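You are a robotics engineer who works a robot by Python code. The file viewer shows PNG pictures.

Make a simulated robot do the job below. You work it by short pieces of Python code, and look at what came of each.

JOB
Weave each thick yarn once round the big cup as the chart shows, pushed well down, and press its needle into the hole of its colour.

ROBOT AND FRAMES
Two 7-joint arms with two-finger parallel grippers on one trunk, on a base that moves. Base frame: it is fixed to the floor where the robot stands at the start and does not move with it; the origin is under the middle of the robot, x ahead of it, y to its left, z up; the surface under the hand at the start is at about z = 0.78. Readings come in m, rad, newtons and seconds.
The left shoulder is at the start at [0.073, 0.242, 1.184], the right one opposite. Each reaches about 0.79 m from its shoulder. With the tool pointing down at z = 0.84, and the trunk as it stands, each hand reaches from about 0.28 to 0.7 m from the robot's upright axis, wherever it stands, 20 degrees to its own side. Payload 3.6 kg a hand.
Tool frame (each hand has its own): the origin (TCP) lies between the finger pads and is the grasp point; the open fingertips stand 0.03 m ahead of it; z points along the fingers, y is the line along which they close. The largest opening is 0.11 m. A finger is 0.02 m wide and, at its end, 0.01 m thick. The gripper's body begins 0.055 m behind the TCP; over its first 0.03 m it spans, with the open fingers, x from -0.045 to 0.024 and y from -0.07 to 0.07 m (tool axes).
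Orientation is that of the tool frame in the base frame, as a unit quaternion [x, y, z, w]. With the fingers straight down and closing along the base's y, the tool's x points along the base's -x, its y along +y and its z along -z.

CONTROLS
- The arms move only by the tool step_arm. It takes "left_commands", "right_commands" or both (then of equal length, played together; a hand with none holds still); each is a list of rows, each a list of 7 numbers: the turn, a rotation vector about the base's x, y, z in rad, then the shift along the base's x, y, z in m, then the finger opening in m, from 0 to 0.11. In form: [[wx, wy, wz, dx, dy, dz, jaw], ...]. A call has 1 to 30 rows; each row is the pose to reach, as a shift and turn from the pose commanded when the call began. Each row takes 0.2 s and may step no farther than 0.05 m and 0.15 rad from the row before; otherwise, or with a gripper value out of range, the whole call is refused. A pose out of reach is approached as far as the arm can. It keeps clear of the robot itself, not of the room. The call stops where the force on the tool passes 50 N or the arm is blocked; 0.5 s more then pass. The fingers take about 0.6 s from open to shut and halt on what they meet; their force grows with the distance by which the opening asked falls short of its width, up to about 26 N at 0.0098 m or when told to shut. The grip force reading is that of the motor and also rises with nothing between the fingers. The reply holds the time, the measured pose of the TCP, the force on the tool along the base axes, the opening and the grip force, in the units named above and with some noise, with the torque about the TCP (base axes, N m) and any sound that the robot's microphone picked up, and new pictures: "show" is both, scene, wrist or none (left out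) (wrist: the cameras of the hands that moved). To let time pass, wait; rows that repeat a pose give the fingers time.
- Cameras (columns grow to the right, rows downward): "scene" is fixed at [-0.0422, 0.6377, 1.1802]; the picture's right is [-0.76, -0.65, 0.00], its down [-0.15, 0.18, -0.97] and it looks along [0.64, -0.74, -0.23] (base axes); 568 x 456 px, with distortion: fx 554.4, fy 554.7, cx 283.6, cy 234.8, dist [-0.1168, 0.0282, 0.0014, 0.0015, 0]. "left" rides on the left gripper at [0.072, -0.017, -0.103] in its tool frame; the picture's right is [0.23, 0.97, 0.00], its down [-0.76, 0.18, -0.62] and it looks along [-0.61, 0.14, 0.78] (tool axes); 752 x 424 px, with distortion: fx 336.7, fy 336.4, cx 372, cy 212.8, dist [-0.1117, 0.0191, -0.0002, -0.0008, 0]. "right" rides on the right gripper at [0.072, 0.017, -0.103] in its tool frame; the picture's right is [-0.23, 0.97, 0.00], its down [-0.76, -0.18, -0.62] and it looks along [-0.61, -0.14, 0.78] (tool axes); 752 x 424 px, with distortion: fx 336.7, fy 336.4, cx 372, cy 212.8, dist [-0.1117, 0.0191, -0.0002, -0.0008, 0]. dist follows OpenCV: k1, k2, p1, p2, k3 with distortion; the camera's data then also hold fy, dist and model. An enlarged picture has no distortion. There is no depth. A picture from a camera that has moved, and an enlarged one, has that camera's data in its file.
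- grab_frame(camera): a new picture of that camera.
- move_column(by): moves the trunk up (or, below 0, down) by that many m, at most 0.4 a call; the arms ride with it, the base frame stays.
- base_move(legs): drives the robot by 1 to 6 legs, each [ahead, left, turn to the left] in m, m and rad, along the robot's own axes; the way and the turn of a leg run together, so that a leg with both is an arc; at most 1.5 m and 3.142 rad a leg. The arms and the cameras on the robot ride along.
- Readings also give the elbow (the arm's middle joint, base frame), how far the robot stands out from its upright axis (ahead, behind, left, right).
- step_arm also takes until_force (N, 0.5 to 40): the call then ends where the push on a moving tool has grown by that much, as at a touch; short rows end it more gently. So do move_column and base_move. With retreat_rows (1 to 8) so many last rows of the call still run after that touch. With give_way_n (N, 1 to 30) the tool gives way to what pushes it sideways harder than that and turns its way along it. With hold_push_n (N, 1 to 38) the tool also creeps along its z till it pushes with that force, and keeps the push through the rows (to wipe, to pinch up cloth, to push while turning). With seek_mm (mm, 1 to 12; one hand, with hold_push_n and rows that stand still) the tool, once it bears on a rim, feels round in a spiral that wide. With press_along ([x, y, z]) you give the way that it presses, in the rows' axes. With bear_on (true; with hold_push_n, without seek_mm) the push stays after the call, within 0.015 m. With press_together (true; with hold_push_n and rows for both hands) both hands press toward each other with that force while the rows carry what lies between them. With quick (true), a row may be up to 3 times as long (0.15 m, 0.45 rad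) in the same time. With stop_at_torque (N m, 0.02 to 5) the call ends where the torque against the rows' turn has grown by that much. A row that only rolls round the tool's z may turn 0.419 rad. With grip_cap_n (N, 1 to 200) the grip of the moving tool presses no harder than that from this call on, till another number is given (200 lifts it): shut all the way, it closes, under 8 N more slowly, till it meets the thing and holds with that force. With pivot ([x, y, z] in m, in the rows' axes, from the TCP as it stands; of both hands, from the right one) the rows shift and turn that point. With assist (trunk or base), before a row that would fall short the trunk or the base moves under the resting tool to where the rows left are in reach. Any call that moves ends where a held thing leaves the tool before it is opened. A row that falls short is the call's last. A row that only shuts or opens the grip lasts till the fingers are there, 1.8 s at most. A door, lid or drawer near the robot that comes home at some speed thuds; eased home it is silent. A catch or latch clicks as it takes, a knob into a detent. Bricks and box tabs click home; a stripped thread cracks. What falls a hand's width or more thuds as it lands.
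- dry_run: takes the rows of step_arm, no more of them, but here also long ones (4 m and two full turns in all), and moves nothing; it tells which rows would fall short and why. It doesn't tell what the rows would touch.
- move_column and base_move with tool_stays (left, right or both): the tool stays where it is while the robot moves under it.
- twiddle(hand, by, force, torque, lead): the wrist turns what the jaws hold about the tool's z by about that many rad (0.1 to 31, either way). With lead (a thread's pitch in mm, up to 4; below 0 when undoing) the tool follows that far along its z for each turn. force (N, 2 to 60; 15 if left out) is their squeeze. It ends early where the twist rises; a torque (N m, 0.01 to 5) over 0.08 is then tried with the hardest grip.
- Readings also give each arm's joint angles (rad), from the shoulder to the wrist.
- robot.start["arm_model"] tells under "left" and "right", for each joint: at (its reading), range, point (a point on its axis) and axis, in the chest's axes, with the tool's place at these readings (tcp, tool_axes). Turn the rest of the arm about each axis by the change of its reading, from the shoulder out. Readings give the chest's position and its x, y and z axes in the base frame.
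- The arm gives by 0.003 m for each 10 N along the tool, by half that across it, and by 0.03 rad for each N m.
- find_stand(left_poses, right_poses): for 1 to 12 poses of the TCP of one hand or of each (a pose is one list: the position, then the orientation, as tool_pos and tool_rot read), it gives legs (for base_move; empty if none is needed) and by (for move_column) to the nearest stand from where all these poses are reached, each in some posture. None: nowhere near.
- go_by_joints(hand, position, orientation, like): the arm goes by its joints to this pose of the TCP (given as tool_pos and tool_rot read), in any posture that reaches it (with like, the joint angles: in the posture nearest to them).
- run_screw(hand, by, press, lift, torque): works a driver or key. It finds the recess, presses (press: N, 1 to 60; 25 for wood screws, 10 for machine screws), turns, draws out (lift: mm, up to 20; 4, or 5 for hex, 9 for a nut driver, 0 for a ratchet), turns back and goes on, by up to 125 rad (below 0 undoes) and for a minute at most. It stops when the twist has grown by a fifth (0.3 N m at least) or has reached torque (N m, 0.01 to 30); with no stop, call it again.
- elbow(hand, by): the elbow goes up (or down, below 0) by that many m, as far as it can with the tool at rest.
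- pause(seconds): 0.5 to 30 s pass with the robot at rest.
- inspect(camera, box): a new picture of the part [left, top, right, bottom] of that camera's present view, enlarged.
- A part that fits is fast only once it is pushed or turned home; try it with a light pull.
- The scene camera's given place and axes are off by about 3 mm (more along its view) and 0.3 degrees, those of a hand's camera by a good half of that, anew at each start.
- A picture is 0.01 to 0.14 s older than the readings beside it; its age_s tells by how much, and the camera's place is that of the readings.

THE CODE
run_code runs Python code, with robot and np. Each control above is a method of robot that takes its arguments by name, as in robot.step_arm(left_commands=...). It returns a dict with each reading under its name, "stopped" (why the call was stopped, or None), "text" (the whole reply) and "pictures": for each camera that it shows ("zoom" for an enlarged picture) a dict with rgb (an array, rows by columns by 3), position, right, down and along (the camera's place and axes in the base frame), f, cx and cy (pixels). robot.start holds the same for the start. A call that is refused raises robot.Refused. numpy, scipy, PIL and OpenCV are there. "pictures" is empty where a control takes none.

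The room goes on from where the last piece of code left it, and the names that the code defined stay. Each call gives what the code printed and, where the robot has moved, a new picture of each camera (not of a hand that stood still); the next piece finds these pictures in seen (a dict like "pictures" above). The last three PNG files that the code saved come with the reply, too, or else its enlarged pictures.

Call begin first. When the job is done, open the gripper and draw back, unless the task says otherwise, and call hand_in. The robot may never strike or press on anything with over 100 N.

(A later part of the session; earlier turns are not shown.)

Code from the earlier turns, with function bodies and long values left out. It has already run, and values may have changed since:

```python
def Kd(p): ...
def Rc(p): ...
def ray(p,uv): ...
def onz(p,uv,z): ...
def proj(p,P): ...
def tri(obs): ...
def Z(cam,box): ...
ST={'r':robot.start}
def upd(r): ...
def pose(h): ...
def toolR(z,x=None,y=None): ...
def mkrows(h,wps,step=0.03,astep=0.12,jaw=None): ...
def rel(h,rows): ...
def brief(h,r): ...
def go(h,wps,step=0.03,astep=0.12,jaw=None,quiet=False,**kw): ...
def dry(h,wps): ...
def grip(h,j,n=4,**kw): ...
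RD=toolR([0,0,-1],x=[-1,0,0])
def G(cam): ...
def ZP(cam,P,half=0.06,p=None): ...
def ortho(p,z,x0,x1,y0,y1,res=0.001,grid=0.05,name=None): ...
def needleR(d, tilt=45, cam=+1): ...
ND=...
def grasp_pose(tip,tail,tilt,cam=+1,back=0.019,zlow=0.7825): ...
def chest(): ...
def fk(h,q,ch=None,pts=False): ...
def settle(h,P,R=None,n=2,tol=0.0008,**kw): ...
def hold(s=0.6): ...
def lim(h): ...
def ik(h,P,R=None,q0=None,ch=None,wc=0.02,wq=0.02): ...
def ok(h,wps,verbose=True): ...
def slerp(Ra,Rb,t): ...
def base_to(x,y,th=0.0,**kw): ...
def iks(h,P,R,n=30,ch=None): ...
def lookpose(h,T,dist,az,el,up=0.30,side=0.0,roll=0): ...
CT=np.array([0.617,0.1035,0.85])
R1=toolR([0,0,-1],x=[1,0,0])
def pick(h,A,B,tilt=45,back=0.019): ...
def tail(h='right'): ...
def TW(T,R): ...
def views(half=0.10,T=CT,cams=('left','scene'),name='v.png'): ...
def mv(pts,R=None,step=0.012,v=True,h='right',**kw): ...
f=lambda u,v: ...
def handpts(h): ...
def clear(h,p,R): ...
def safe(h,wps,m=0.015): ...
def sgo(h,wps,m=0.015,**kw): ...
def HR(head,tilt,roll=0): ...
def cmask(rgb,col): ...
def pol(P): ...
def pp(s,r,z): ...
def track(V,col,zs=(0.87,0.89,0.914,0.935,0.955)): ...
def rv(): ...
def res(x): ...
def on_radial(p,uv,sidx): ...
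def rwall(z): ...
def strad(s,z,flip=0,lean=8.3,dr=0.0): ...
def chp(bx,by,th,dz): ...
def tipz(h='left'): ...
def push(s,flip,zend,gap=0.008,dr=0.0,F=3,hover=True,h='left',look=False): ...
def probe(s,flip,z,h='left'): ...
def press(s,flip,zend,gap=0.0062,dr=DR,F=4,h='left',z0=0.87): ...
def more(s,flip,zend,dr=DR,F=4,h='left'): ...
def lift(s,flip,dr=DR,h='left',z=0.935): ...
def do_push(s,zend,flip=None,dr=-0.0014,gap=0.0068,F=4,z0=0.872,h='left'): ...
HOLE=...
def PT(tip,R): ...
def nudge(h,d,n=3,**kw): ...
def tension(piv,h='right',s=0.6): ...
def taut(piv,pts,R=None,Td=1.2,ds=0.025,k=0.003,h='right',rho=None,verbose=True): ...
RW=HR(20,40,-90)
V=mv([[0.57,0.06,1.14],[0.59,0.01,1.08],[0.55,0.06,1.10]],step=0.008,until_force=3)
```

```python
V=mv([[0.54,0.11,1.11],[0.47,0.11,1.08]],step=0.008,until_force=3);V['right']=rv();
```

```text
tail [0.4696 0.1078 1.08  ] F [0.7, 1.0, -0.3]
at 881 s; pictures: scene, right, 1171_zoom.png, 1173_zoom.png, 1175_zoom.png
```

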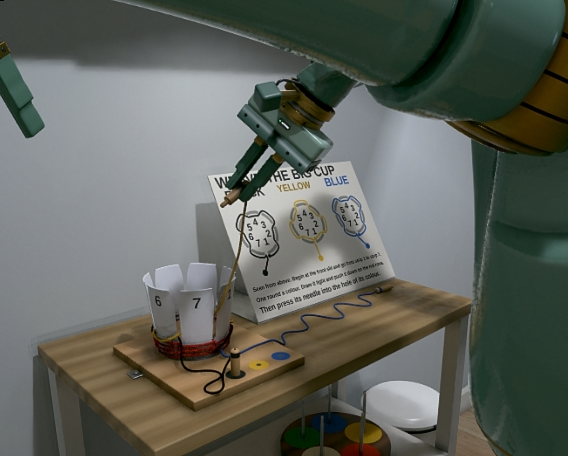

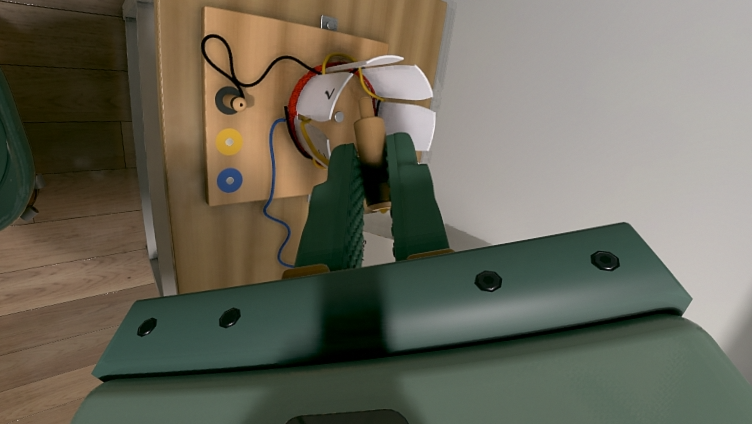

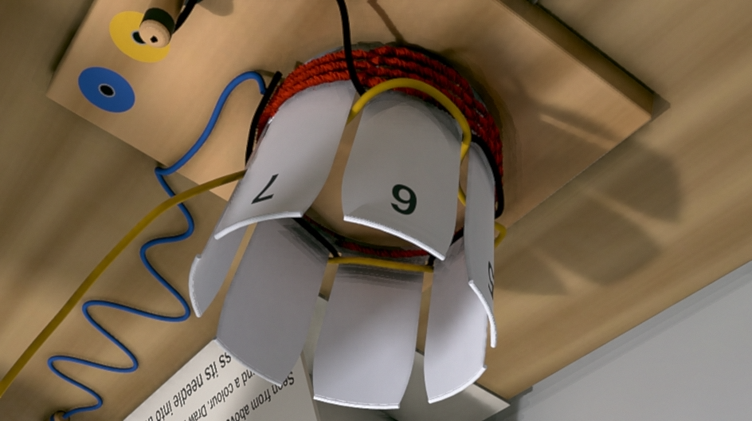

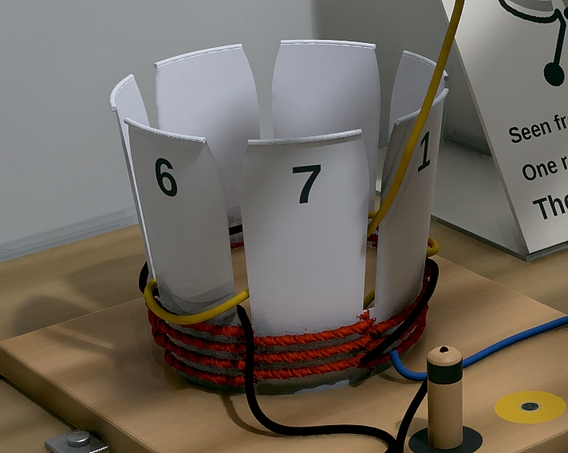

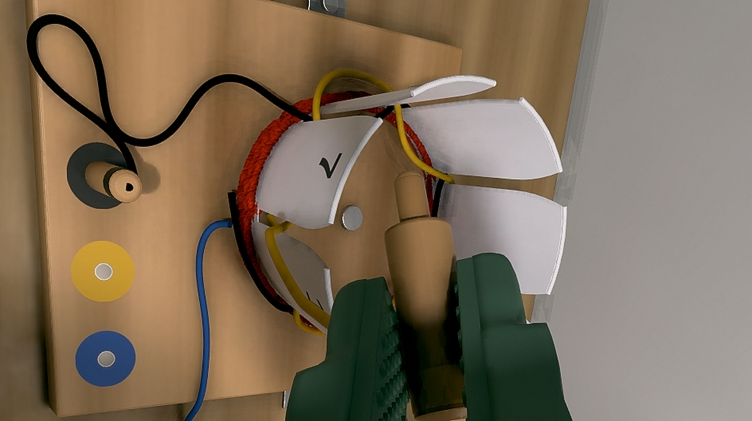

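```python
RV=toolR([0,0,-1],x=[-1,0.25,0])
wp=[TW([0.45,0.01,1.03],slerp(RW,RV,0.4)),TW([0.435,-0.05,0.94],slerp(RW,RV,0.8)),TW([0.43,-0.08,0.85],RV)]
sgo('right',wp,step=0.01,astep=0.08,until_force=3);hold(0.5)
V=mv([[0.385,-0.155,0.84]],R=RV,step=0.002,until_force=3.5)
print(ST['r']['right_mean force'])
```

```text
right t 894.7 pos [ 0.411  -0.0753  0.8617] F [0.8, 1.0, 0.0] open 0.0128 grip 25.9 stop: None
stopped in row 7 (right hand): the force on the tool changed by as much as was asked; the commanded pose now lies on the row's line, as far along as the tool got
tail [ 0.3963 -0.1365  0.842 ] F [3.4, 5.1, 0.4]
[3.18, 4.8, -0.02]
at 904 s; pictures: scene, right, 1186_zoom.png, 1188_zoom.png
```

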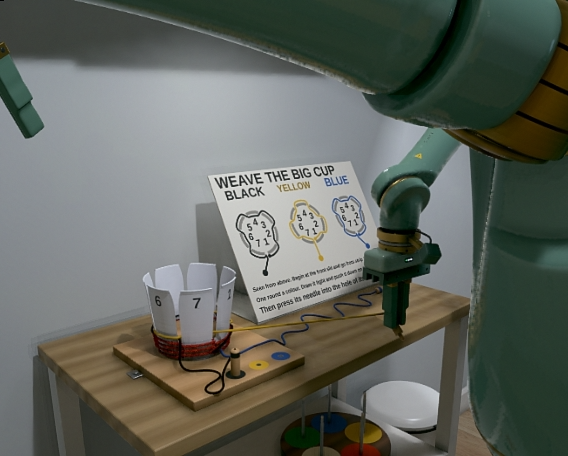

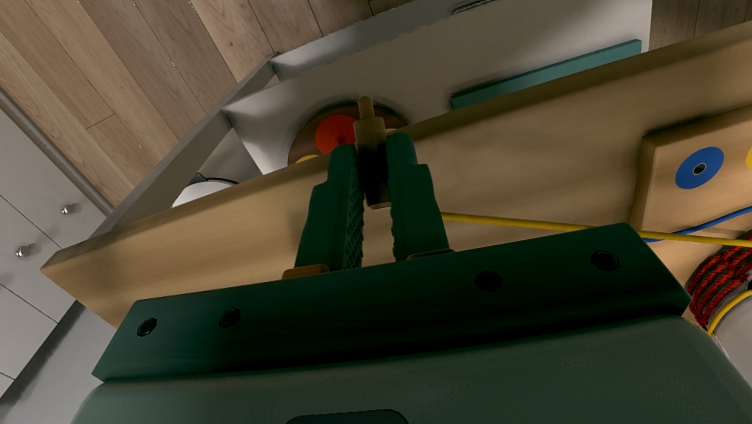

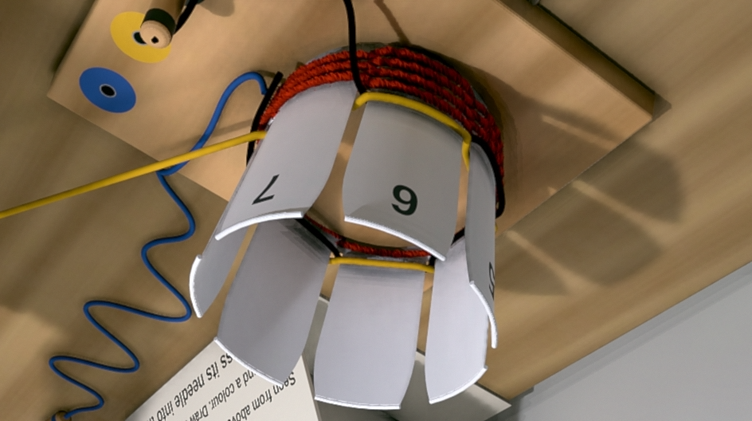

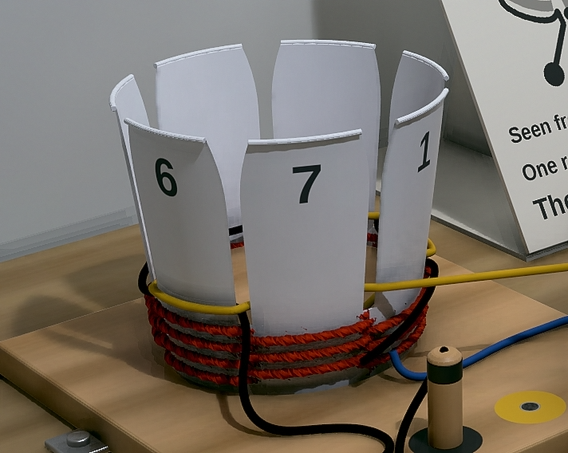

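```python
mv([[0.405,-0.124,0.843]],R=RV,step=0.004,v=False)
sgo('left',[([0.55,0.22,1.02],RD)],jaw=0.018)
r=upd(robot.move_column(by=-0.13,tool_stays='both'));print(r['stopped'],r['chest position'])
base_to(0.065,0.025,-0.15,tool_stays='both')
print(ST['r']['left_joint angles'],ST['r']['right_joint angles'],tail(),hold()['right_mean force'])
for s in (1,2,3): do_push(s,0.838)
hold(0.5)
zl_=ZP('left',pp(1,0.0,0.84),0.07)
```

```text
tail [ 0.4037 -0.1252  0.842 ] F [-0.5, 0.7, 0.2]
left t 909.1 pos [0.5507 0.221  1.0198] F [1.0, 0.5, -0.3] open 0.0448 grip 0.1 stop: None
None [0.0952, 0.0518, 1.0823]
base [0.0632, 0.0135, -0.142] None
[2.724, 0.956, -2.211, 2.037, 2.615, -1.801, 1.604] [2.112, 0.436, -1.96, 2.391, -1.995, 1.429, -1.539] [ 0.4042 -0.1239  0.8433] [0.68, 0.13, -0.17]
s 1 tip z 0.8635 dr -0.0023 Fr 1.5 Fz -1.0 open 0.006 grip 1.3 STOP
 more: tip z 0.8609 dr -0.0027 Fr 0.6 Fz -0.3 open 0.006 grip 0.1 STOP
 more: tip z 0.8398 dr 0.0001 Fr -1.1 Fz -0.7 open 0.0061 grip 0.6 STOP
 more: tip z 0.8371 dr -0.0022 Fr -0.0 Fz 0.1 open 0.0058 grip 0.2 
s 2 tip z 0.8401 dr -0.0008 Fr -0.1 Fz -0.1 open 0.0072 grip 0.0 
s 3 tip z 0.8670 dr -0.0019 Fr -0.2 Fz -0.2 open 0.0082 grip 0.1 STOP
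 more: tip z 0.8640 dr -0.0030 Fr 0.4 Fz 0.0 open 0.0082 grip 0.1 STOP
 more: tip z 0.8367 dr -0.0001 Fr -0.2 Fz -0.2 open 0.0082 grip 0.1
at 978 s; pictures: scene, right, left, 1252_zoom.png
```

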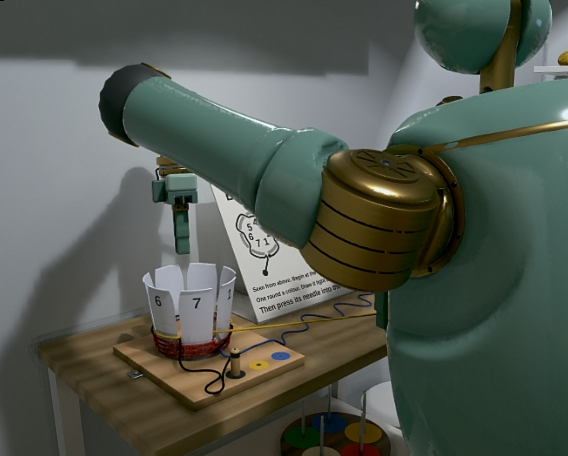

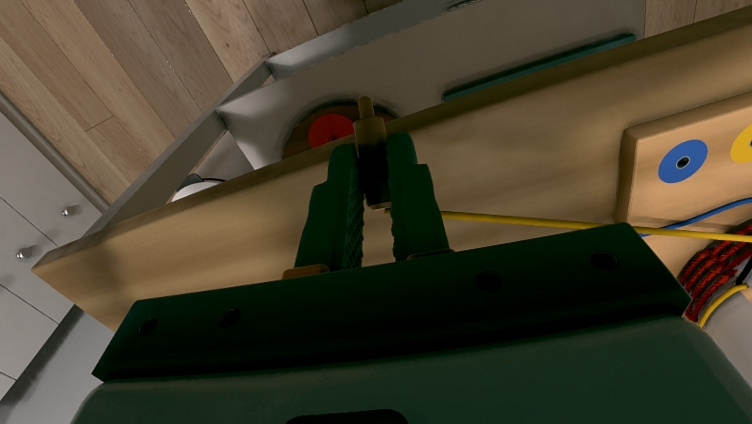

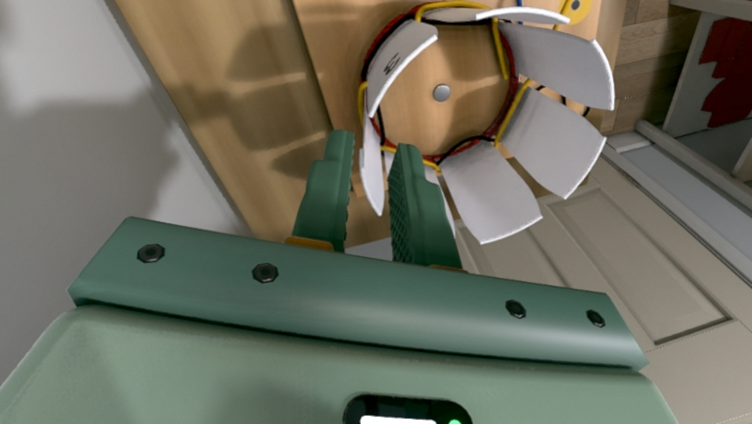

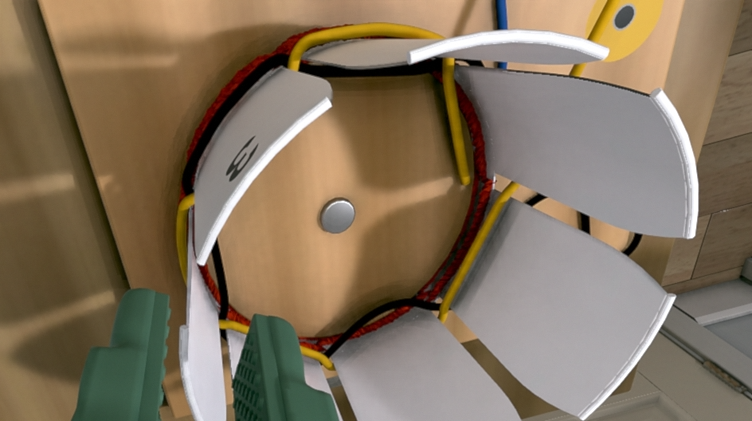

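```python
for s in (4,5,6): do_push(s,0.837,gap=0.0075)
do_push(0,0.835,gap=0.0075)
hold(0.5)
mv([[0.392,-0.144,0.84]],R=RV,step=0.0012,until_force=3,v=False)
print(ST['r']['right_mean force'])
zl_=ZP('left',pp(1,0.0,0.84),0.07)
zs_=ZP('scene',pp(5.5,0.0,0.86),0.08)
```

```text
s 4 tip z 0.8650 dr -0.0010 Fr 0.9 Fz -0.3 open 0.0069 grip 0.0 STOP
 more: tip z 0.8649 dr -0.0020 Fr 0.7 Fz -0.1 open 0.0065 grip 0.0 STOP
 more: tip z 0.8644 dr -0.0020 Fr 0.5 Fz 0.0 open 0.0065 grip 0.0 STOP
 more: tip z 0.8626 dr -0.0013 Fr 1.5 Fz -1.4 open 0.0066 grip 0.5 STOP
  SHORT 0.0042 0.005 t: 1003.1
left_tool_pos: [0.6384, 0.1728, 0.9681]
left_tool_rot: [0.168, 0.983, -0.07, -0.01]
left_ft_force: [-0.2, 0.1, 0.5]
left_moment: [-0.01, -0.06, 0.01]
left_opening: 0.0181
left_gripper_force: 0.0
left_joint angles: [1.981, 0.846, -1.559, 1.663, 2.438, -1.957, 1.279]
left_elbow: [0.4594, 0.4
s 5 tip z 0.8365 dr -0.0010 Fr -0.5 Fz 0.2 open 0.0066 grip 0.0 STOP
 more: tip z 0.8374 dr -0.0017 Fr -0.0 Fz 0.3 open 0.0082 grip 0.1 
s 6 tip z 0.8712 dr -0.0012 Fr 0.1 Fz -0.1 open 0.0074 grip 0.1 STOP
 more: tip z 0.8621 dr 0.0004 Fr -2.0 Fz 0.8 open 0.008 grip 1.8 STOP
 more: tip z 0.8386 dr -0.0030 Fr 0.2 Fz 0.7 open 0.0077 grip 0.3 
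s 0 tip z 0.8341 dr -0.0025 Fr 0.4 Fz 0.5 open 0.0069 grip 0.4 
stopped in row 10 (right hand): the force on the tool changed by as much as was asked; the commanded pose now lies on the row's line, as far along as the tool got
tail [ 0.3988 -0.1305  0.8427] F [1.4, 2.3, 0.4]
[2.17, 2.94, 0.53]
at 1067 s; pictures: scene, right, left, 1327_zoom.png, 1329_zoom.png
```

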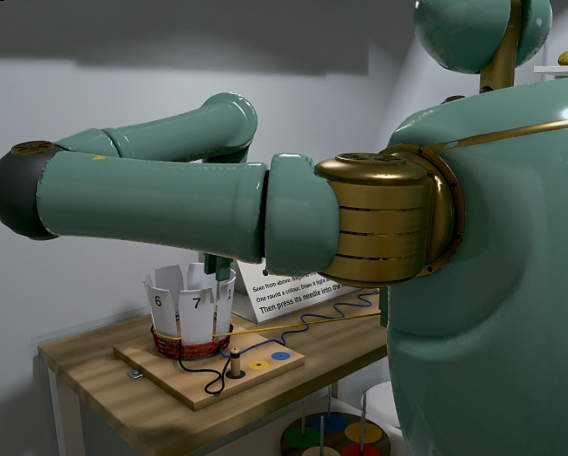

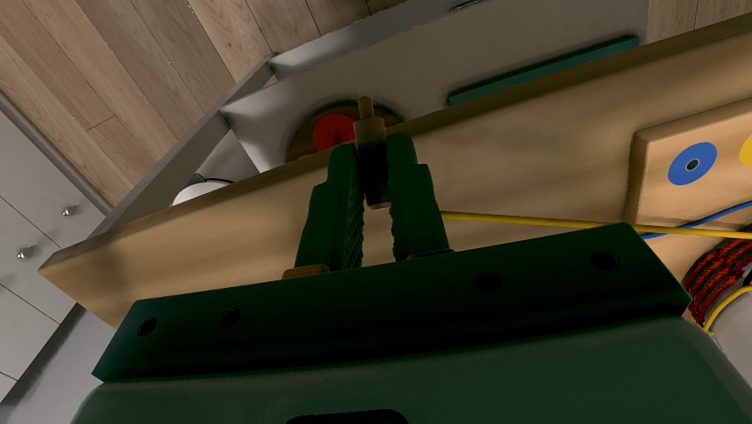

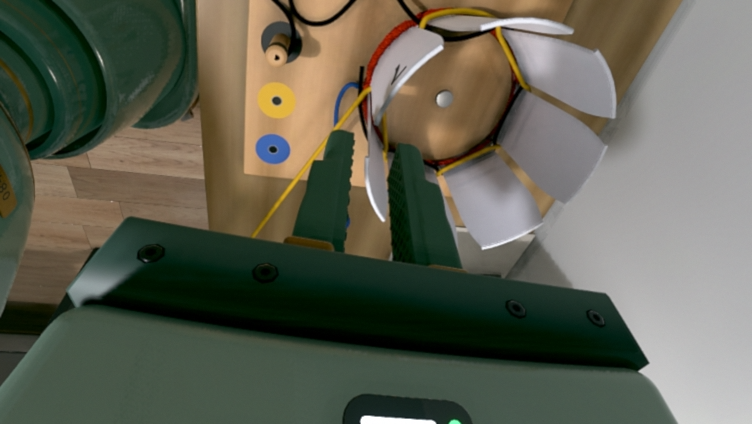

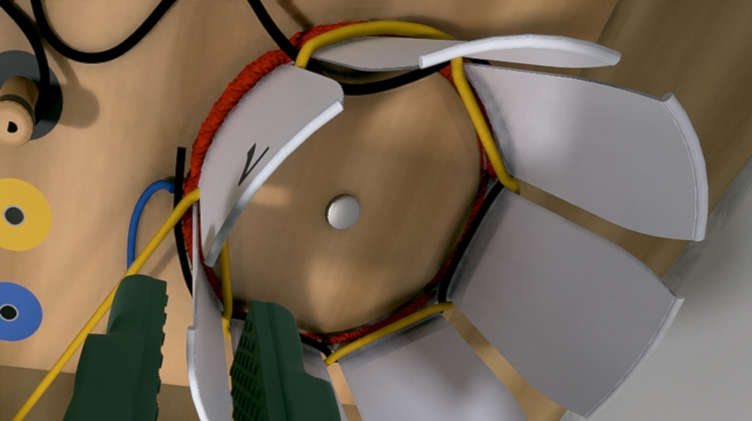

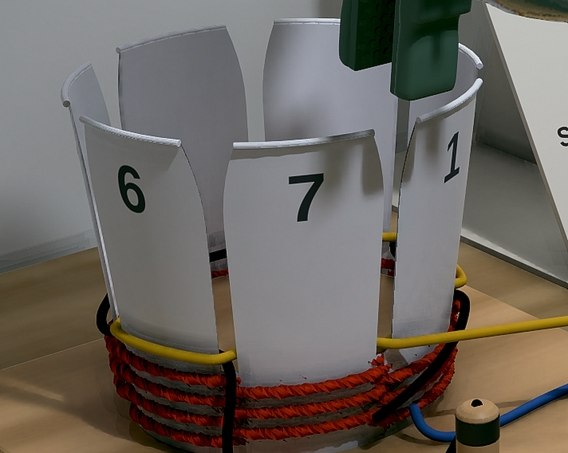

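```python
do_push(4,0.837,gap=0.009,dr=-0.001,F=5)
hold(0.5)
mv([[0.392,-0.144,0.84]],R=RV,step=0.0012,until_force=1.5,v=False) if hold()['right_mean force'][1]<2 else None
print(ST['r']['right_mean force'])
zl_=ZP('left',pp(4,0.03,0.84),0.06)
```

```text
s 4 tip z 0.8374 dr -0.0031 Fr 0.2 Fz 0.1 open 0.0094 grip 0.0 
[2.13, 2.54, 0.31]
at 1084 s; pictures: scene, left, 1348_zoom.png
```

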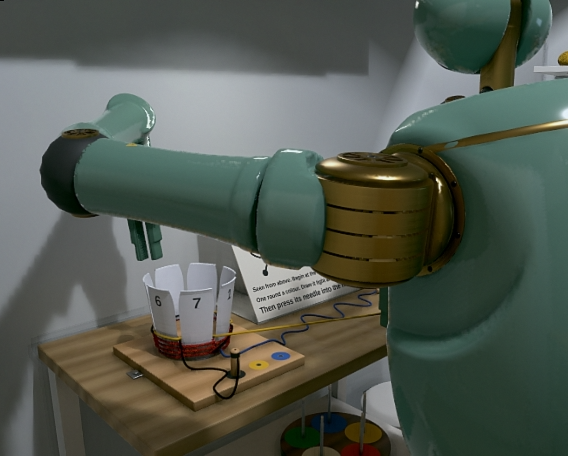

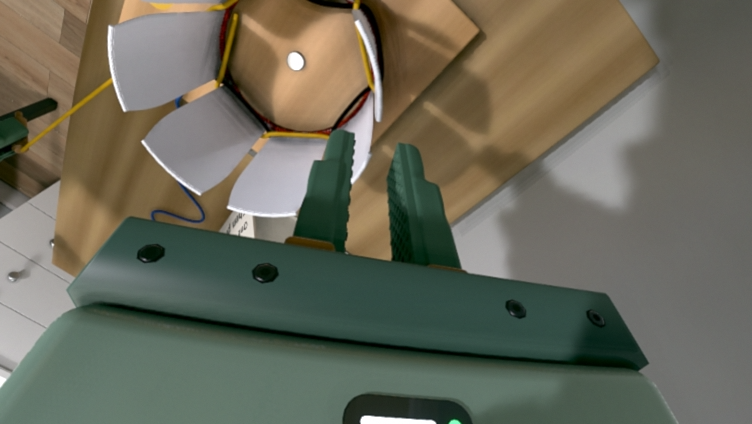

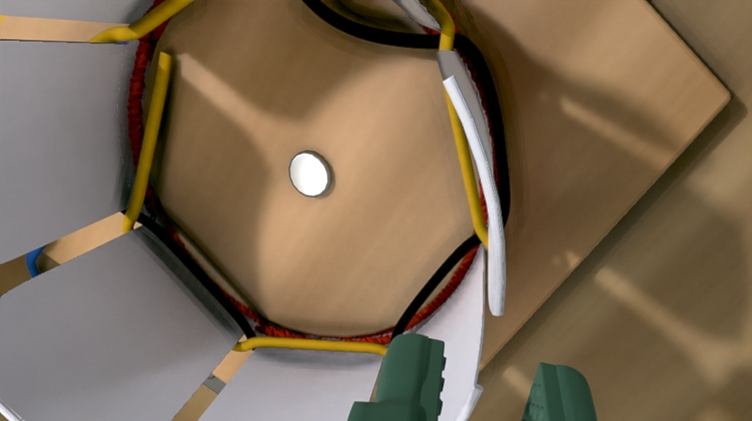

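```python
mv([[0.408,-0.118,0.845]],R=RV,step=0.004,v=False)
p,R=pose('left')
sgo('left',[(p+[0,0,0.04],R),([0.56,0.24,1.03],RD)],jaw=0.11)
r=upd(robot.move_column(by=0.08,tool_stays='both'));print(r['stopped'],r['chest position'])
base_to(-0.055,0.06,0.0,tool_stays='both')
PV,RVL=lookpose('left',[0.51,0.11,0.82],0.46,106,36);print(PV)
sgo('left',[(PV,RVL)]);hold(0.5)
RI=HR(0,45,180)
wp=[TW([0.40,-0.05,0.90],slerp(RV,RI,0.4)),TW([0.385,0.05,0.94],slerp(RV,RI,0.8)),TW([0.385,0.085,0.92],RI)]
sgo('right',wp,step=0.01,astep=0.06);hold(0.8)
z=ZP('left',[0.49,0.10,0.83],0.11);zs_=ZP('scene',[0.51,0.10,0.83],0.11)
```

```text
tail [ 0.4074 -0.1179  0.8448] F [-0.7, 0.3, 0.1]
left t 1089.3 pos [0.5594 0.2399 1.0287] F [-0.6, -0.4, -0.6] open 0.11 grip 0.0 stop: None
None [0.1238, 0.007, 1.1685]
base [-0.0573, 0.0516, 0.004] None
[0.4471 0.3577 1.0413]
left t 1097.4 pos [0.4469 0.3575 1.0419] F [0.6, -0.8, 1.2] open 0.11 grip 0.1 stop: None
right t 1103.4 pos [0.3634 0.0854 0.9144] F [0.0, 0.4, 0.6] open 0.0128 grip 25.4 stop: None
at 1104 s; pictures: scene, right, left, 1364_zoom.png, 1366_zoom.png
```

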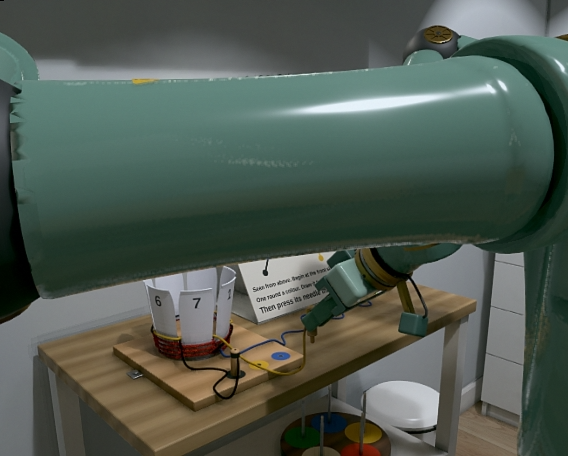

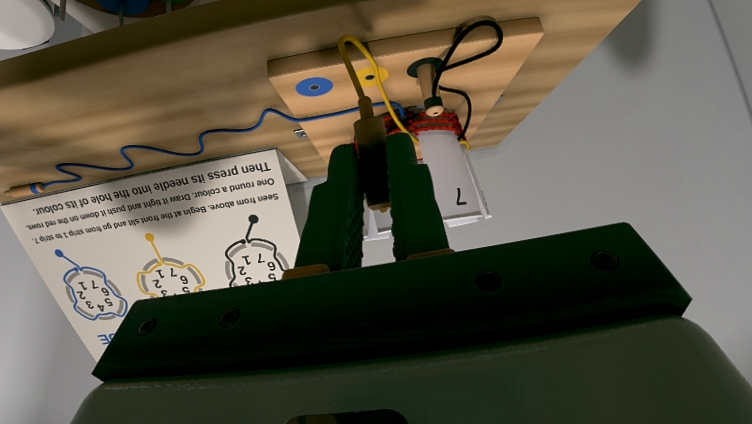

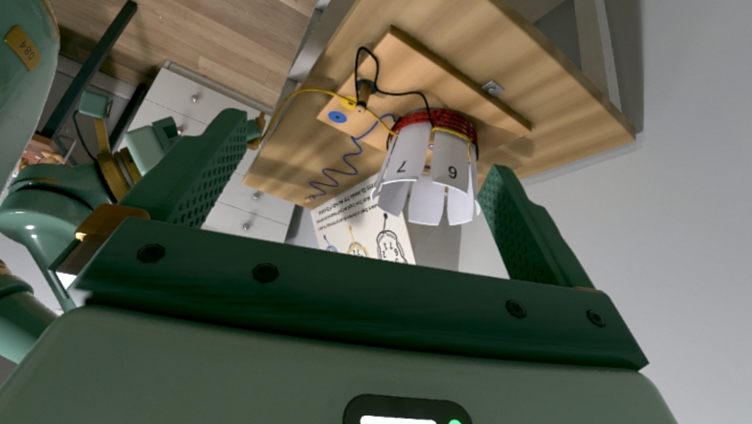

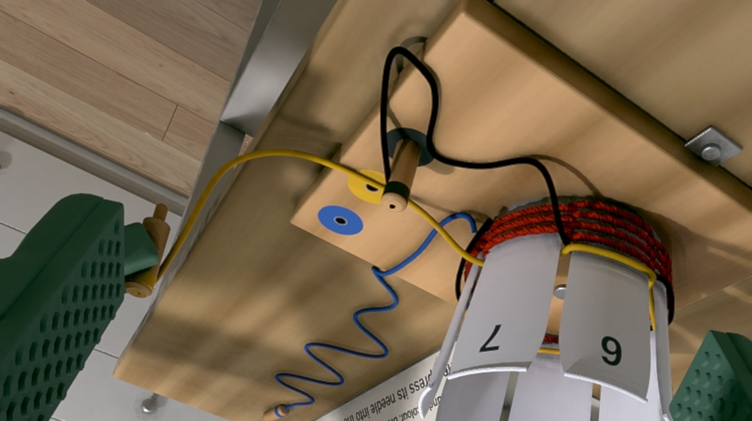

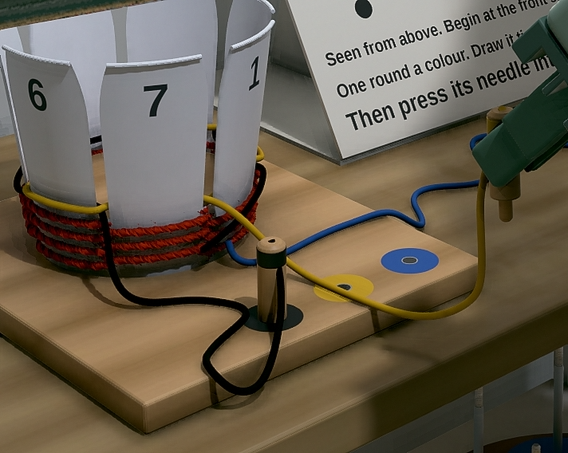

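```python
HOLE['yel']=np.array([0.4862,0.0828,0.7962])
wp=[TW([0.37,0.145,0.895],RI),TW([0.40,0.12,0.875],RI),TW([0.44,0.075,0.872],RI),PT(HOLE['yel']+[0,0,0.014],RI)]
sgo('right',wp,step=0.008,astep=0.06);hold(0.8)
za=ZP('left',HOLE['yel']+[0.0,0,0.015],0.05);zs_=ZP('scene',HOLE['yel']+[0.0,0,0.015],0.06);zb=ZP('right',HOLE['yel']+[0,0,0.015],0.035)
```

```text
right t 1110.3 pos [0.4647 0.0818 0.856 ] F [1.1, -0.5, -0.8] open 0.0128 grip 26.0 stop: None
at 1111 s; pictures: scene, right, 1372_zoom.png, 1374_zoom.png, 1376_zoom.png
```

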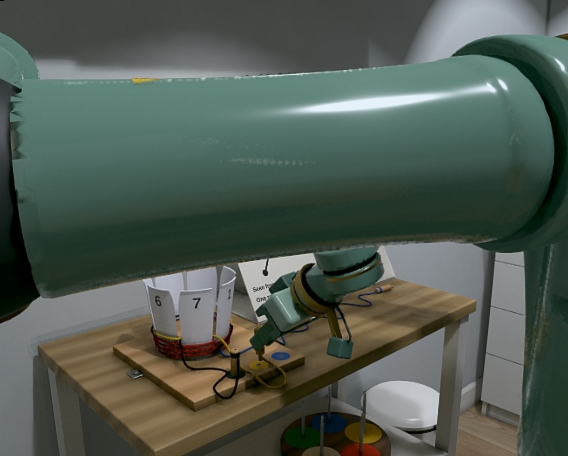

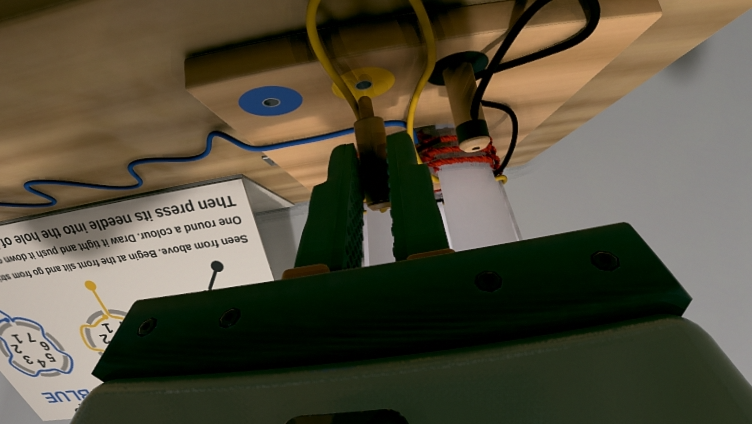

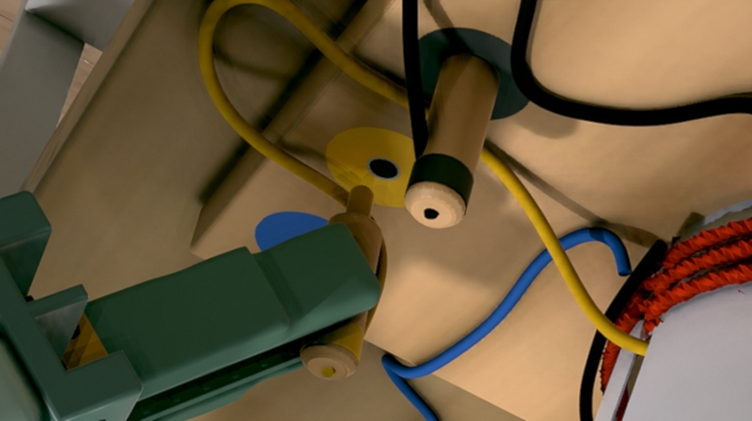

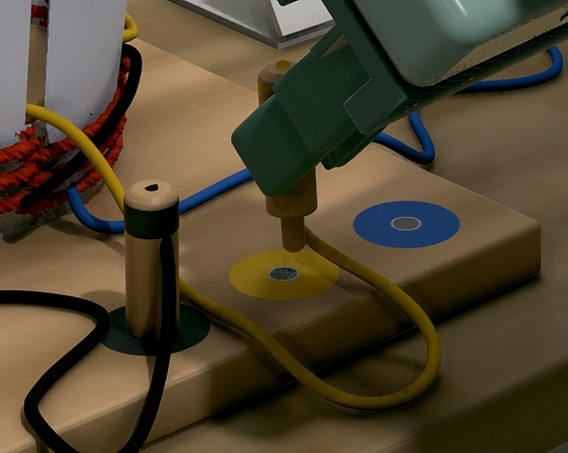

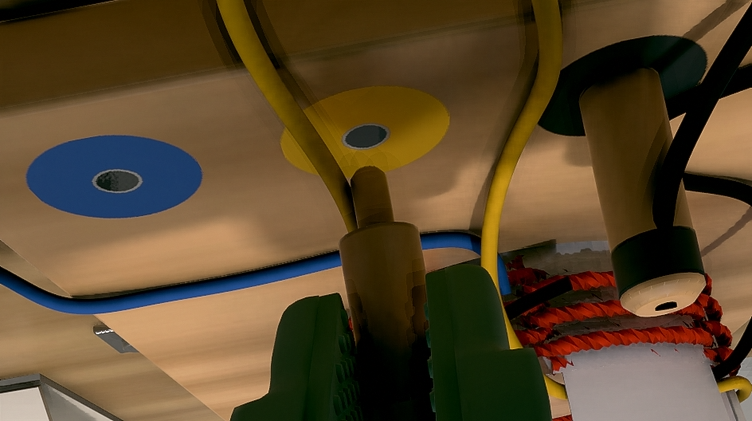

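```python
h_,e1=tri([(za,(383,168)),(zb,(366,135)),(zs_,(284,274))])
t_,e2=tri([(za,(361,192)),(zb,(369,175)),(zs_,(294,248))])
print(h_,e1,t_,e2,t_-h_)
d=h_-t_
nudge('right',[d[0],d[1],d[2]+0.004],n=5,until_force=3);hold(0.6)
za=ZP('left',HOLE['yel']+[0.0,0,0.01],0.035);zb=ZP('right',HOLE['yel']+[0,0,0.01],0.025);zs_=ZP('scene',HOLE['yel']+[0.0,0,0.015],0.06)
```

```text
[0.4845 0.084  0.7973] [0.0014, 0.0009, 0.0015] [0.4808 0.0838 0.8063] [0.0015, 0.0008, 0.0016] [-0.0037 -0.0002  0.009 ]
at 1113 s; pictures: scene, right, 1381_zoom.png, 1383_zoom.png, 1385_zoom.png
```

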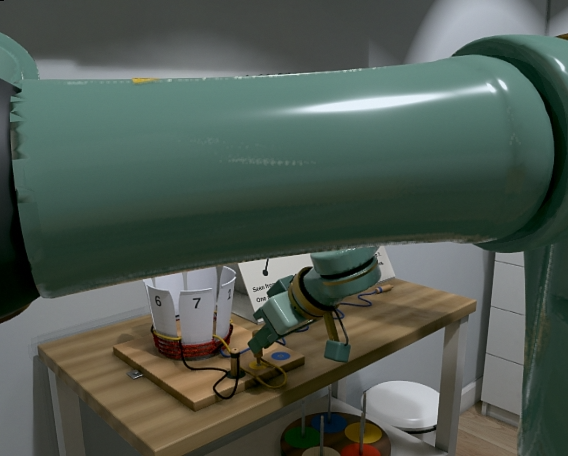

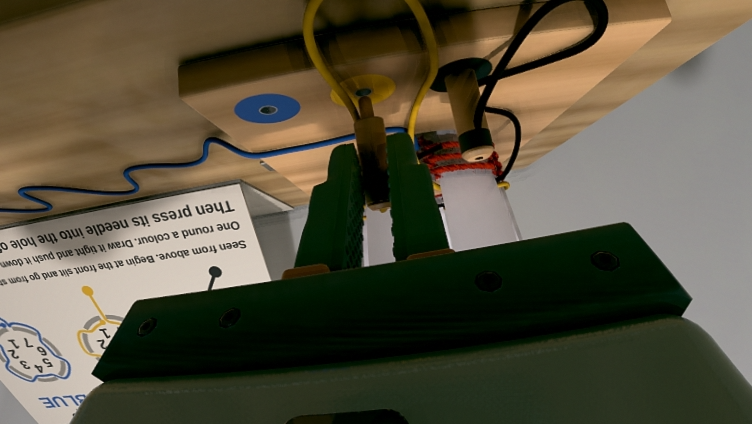

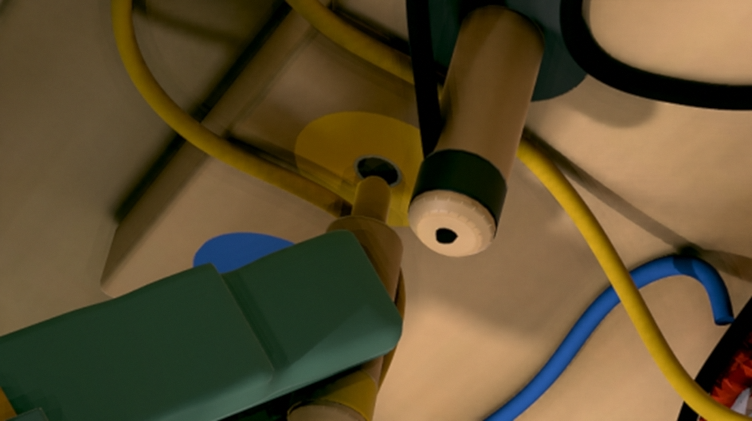

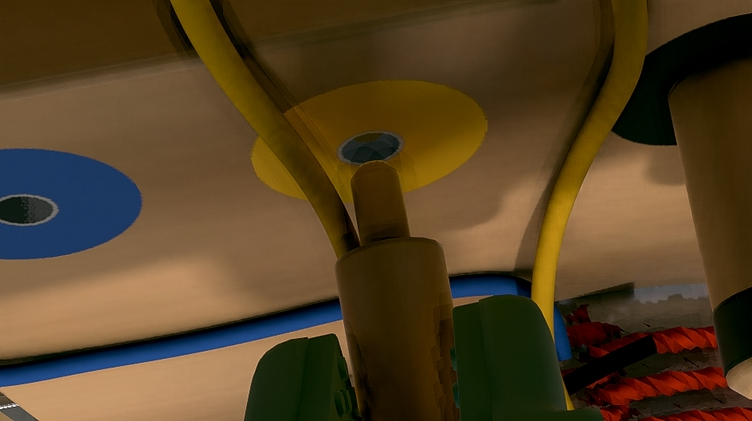

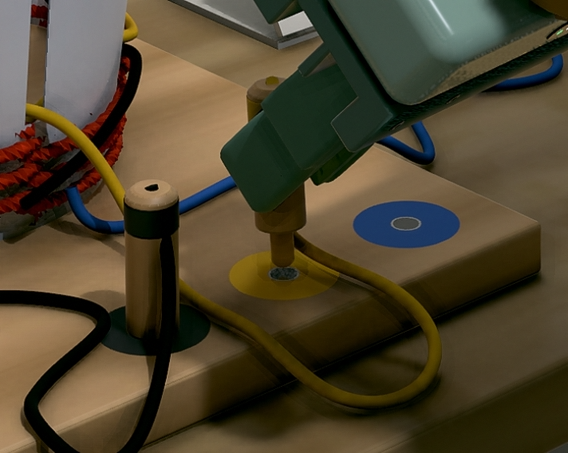

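```python
h_,_=tri([(za,(378,171)),(zb,(371,148)),(zs_,(284,274))]);t_,_=tri([(za,(374,185)),(zb,(375,169)),(zs_,(283,264))]);print(h_,t_,t_-h_)
d=h_-t_;p,R=pose('right');piv=t_-p
r=upd(robot.step_arm(right_commands=[[0,-0.06*k/3,0,d[0]*k/3,d[1]*k/3,0.0005*k/3,0.0] for k in (1,2,3,3)],pivot=[float(x) for x in piv]));hold(0.5)
za=ZP('left',HOLE['yel']+[0.0,0,0.01],0.035);zb=ZP('right',HOLE['yel']+[0,0,0.01],0.025);zs_=ZP('scene',HOLE['yel']+[0.0,0,0.015],0.06)
```

```text
[0.4847 0.0842 0.7979] [0.4848 0.0843 0.8008] [0.     0.0001 0.003 ]
at 1115 s; pictures: scene, right, 1390_zoom.png, 1392_zoom.png, 1394_zoom.png
```

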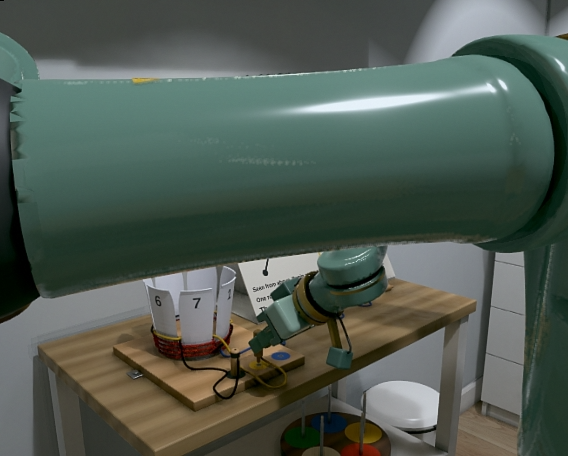

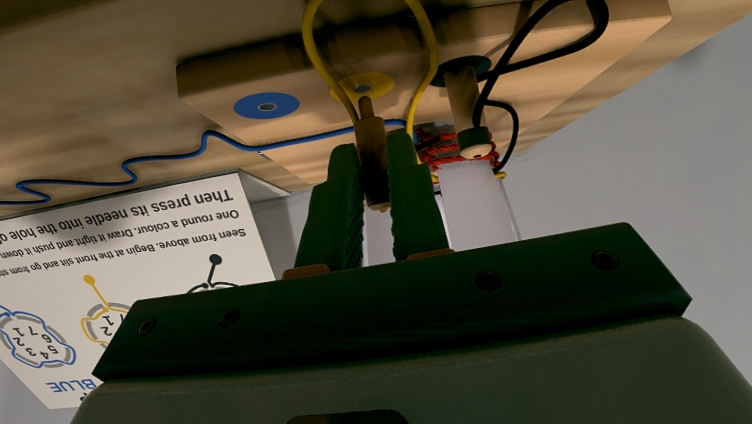

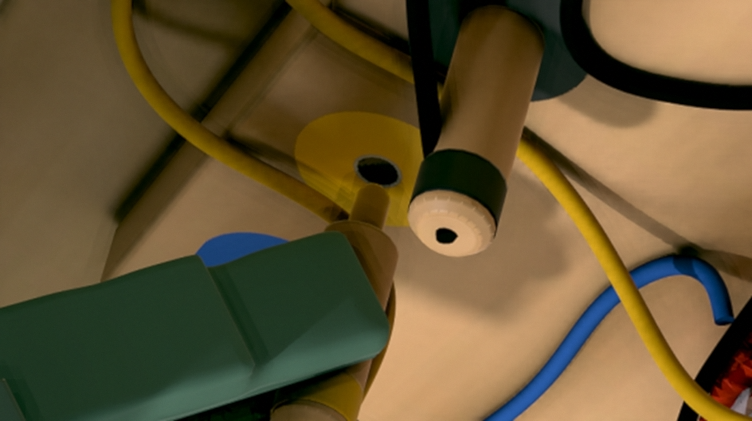

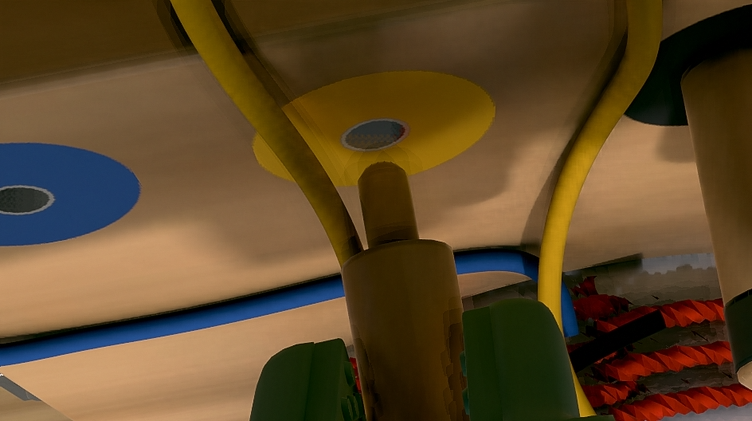

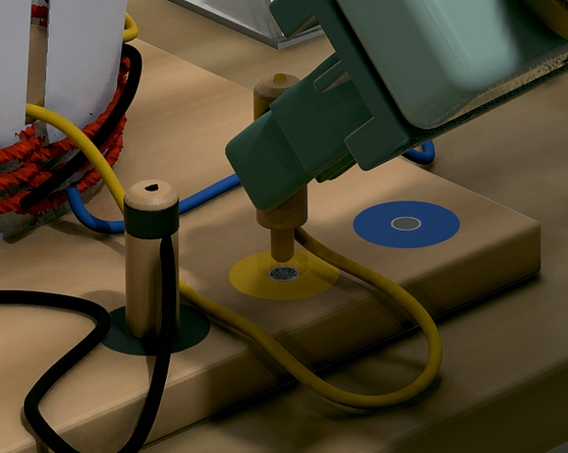

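```python
p0=pose('right')[0]
r=nudge('right',[0,-0.0003,-0.018],n=25,until_force=8);print(r['stopped'],[l for l in r['text'].split('\n') if 'heard' in l])
r=hold(0.6);print(pose('right')[0]-p0,pose('right')[0],r['right_mean force'])
zb=ZP('right',HOLE['yel']+[0,0,0.01],0.025);zs_=ZP('scene',HOLE['yel']+[0.0,0,0.015],0.06)
```

```text
None ['heard: snap']
[ 0.     -0.0005 -0.0167] [0.4646 0.0814 0.8326] [-1.24, -0.52, 4.5]
at 1120 s; pictures: scene, right, 1399_zoom.png, 1401_zoom.png
```

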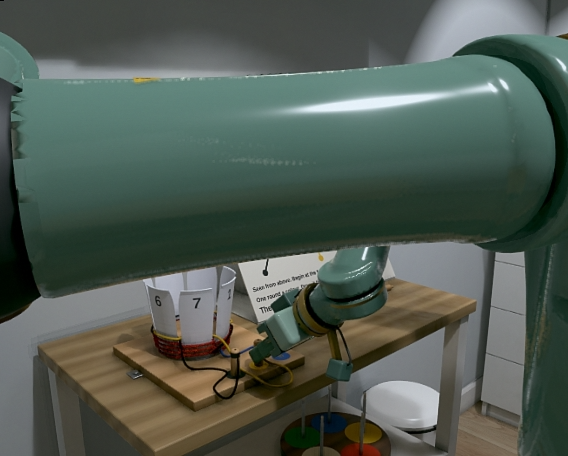

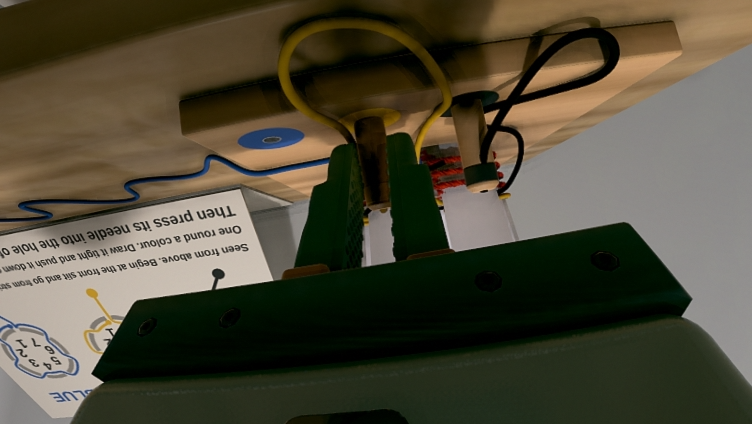

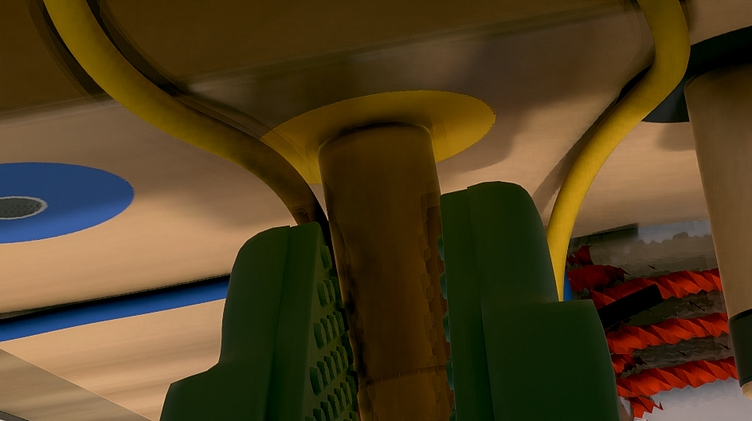

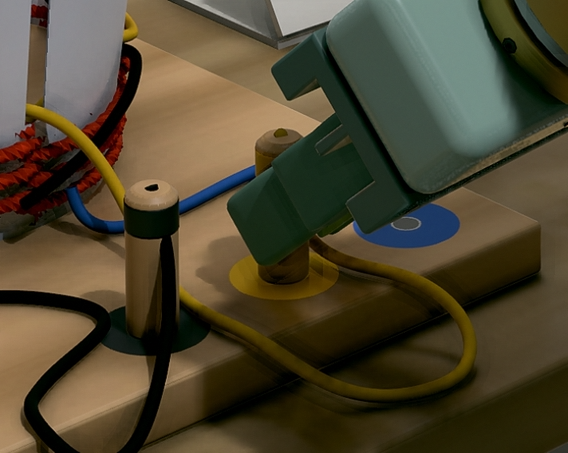

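```python
def seat_release():
    p0=pose('right')[0]
    r=nudge('right',[0,0,-0.002],n=6,until_force=5);r=hold(0.6);print(pose('right')[0]-p0,r['right_mean force'])
    for i in range(10):
        if r['right_mean force'][2]<-1.5: break
        r=nudge('right',[0,0,0.0007],n=3);r=hold(0.6);print(pose('right')[0]-p0,r['right_mean force'])
    nudge('right',[0,0,-0.001],n=3)
    grip('right',0.026,n=3)
    p,R=pose('right')
    go('right',[(p+[-0.02,0,0.012],R),(p+[-0.06,0,0.05],R)],step=0.008,until_force=4);hold(0.6)
seat_release()
zb=ZP('right',HOLE['yel']+[0,0,0.02],0.05)
NT=None
sgo('right',[([0.38,0.0,1.02],RD)],jaw=0.04)
PL,RL=lookpose('left',CT,0.48,135,48)
sgo('left',[(PL,RL)])
base_to(0.04,0.0,0.0,tool_stays='left')
r=upd(robot.move_column(by=0.03,tool_stays='both'));print(r['chest position'])
Ab,Bb=ND['blue']
Pb,Rb=grasp_pose(Ab,Bb,45)
wp=[([0.45,-0.2,1.06],toolR([0,0,-1],x=[0,1,0])),([0.46,-0.28,1.05],R1),([0.50,-0.31,0.97],needleR([0,-1],20)),(Pb+[0,0,0.05],Rb)]
sgo('right',wp[:1],jaw=0.04);sgo('right',wp[1:2],jaw=0.04)
print(ok('right',wp[2:]+[(Pb,Rb)]),clear('right',Pb,Rb))
```

```text
[-0.0015  0.0006 -0.0001] [-1.1, -0.34, 2.02]
[-0.0015  0.0006 -0.0001] [-0.82, -0.7, 1.49]
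[-0.0014  0.0006 -0.0001] [-1.14, -0.7, -1.37]
[-0.0011  0.0004  0.0001] [-2.64, 0.7, -4.76]
right t 1128.2 pos [0.4642 0.0829 0.8343] F [0.1, 0.6, 0.3] open 0.0257 grip 0.1 stop: None
right t 1131.8 pos [0.4038 0.0811 0.8831] F [-0.2, -0.1, -0.1] open 0.0257 grip 0.0 stop: None
right t 1134.4 pos [0.3814 0.0011 1.0209] F [-1.0, -0.3, 0.3] open 0.0399 grip 0.1 stop: None
left t 1135.8 pos [0.4688 0.2624 1.1354] F [0.2, 0.0, -0.3] open 0.11 grip 0.0 stop: None
base [0.0429, -0.0006, -0.005] None
[0.0925, 0.0018, 1.1996]
right t 1143.1 pos [ 0.4486 -0.2005  1.0624] F [0.5, 0.0, -0.5] open 0.0399 grip 0.0 stop: None
right t 1146.4 pos [ 0.4602 -0.2795  1.0484] F [-1.1, 0.8, 0.1] open 0.0399 grip 0.0 stop: None
True {'cupboard': np.float64(0.43865223689149774), 'wall': np.float64(0.17456861389076073), 'chart': np.float64(-0.016110019373065415)}
at 1146 s; pictures: scene, right, left, 1416_zoom.png
```

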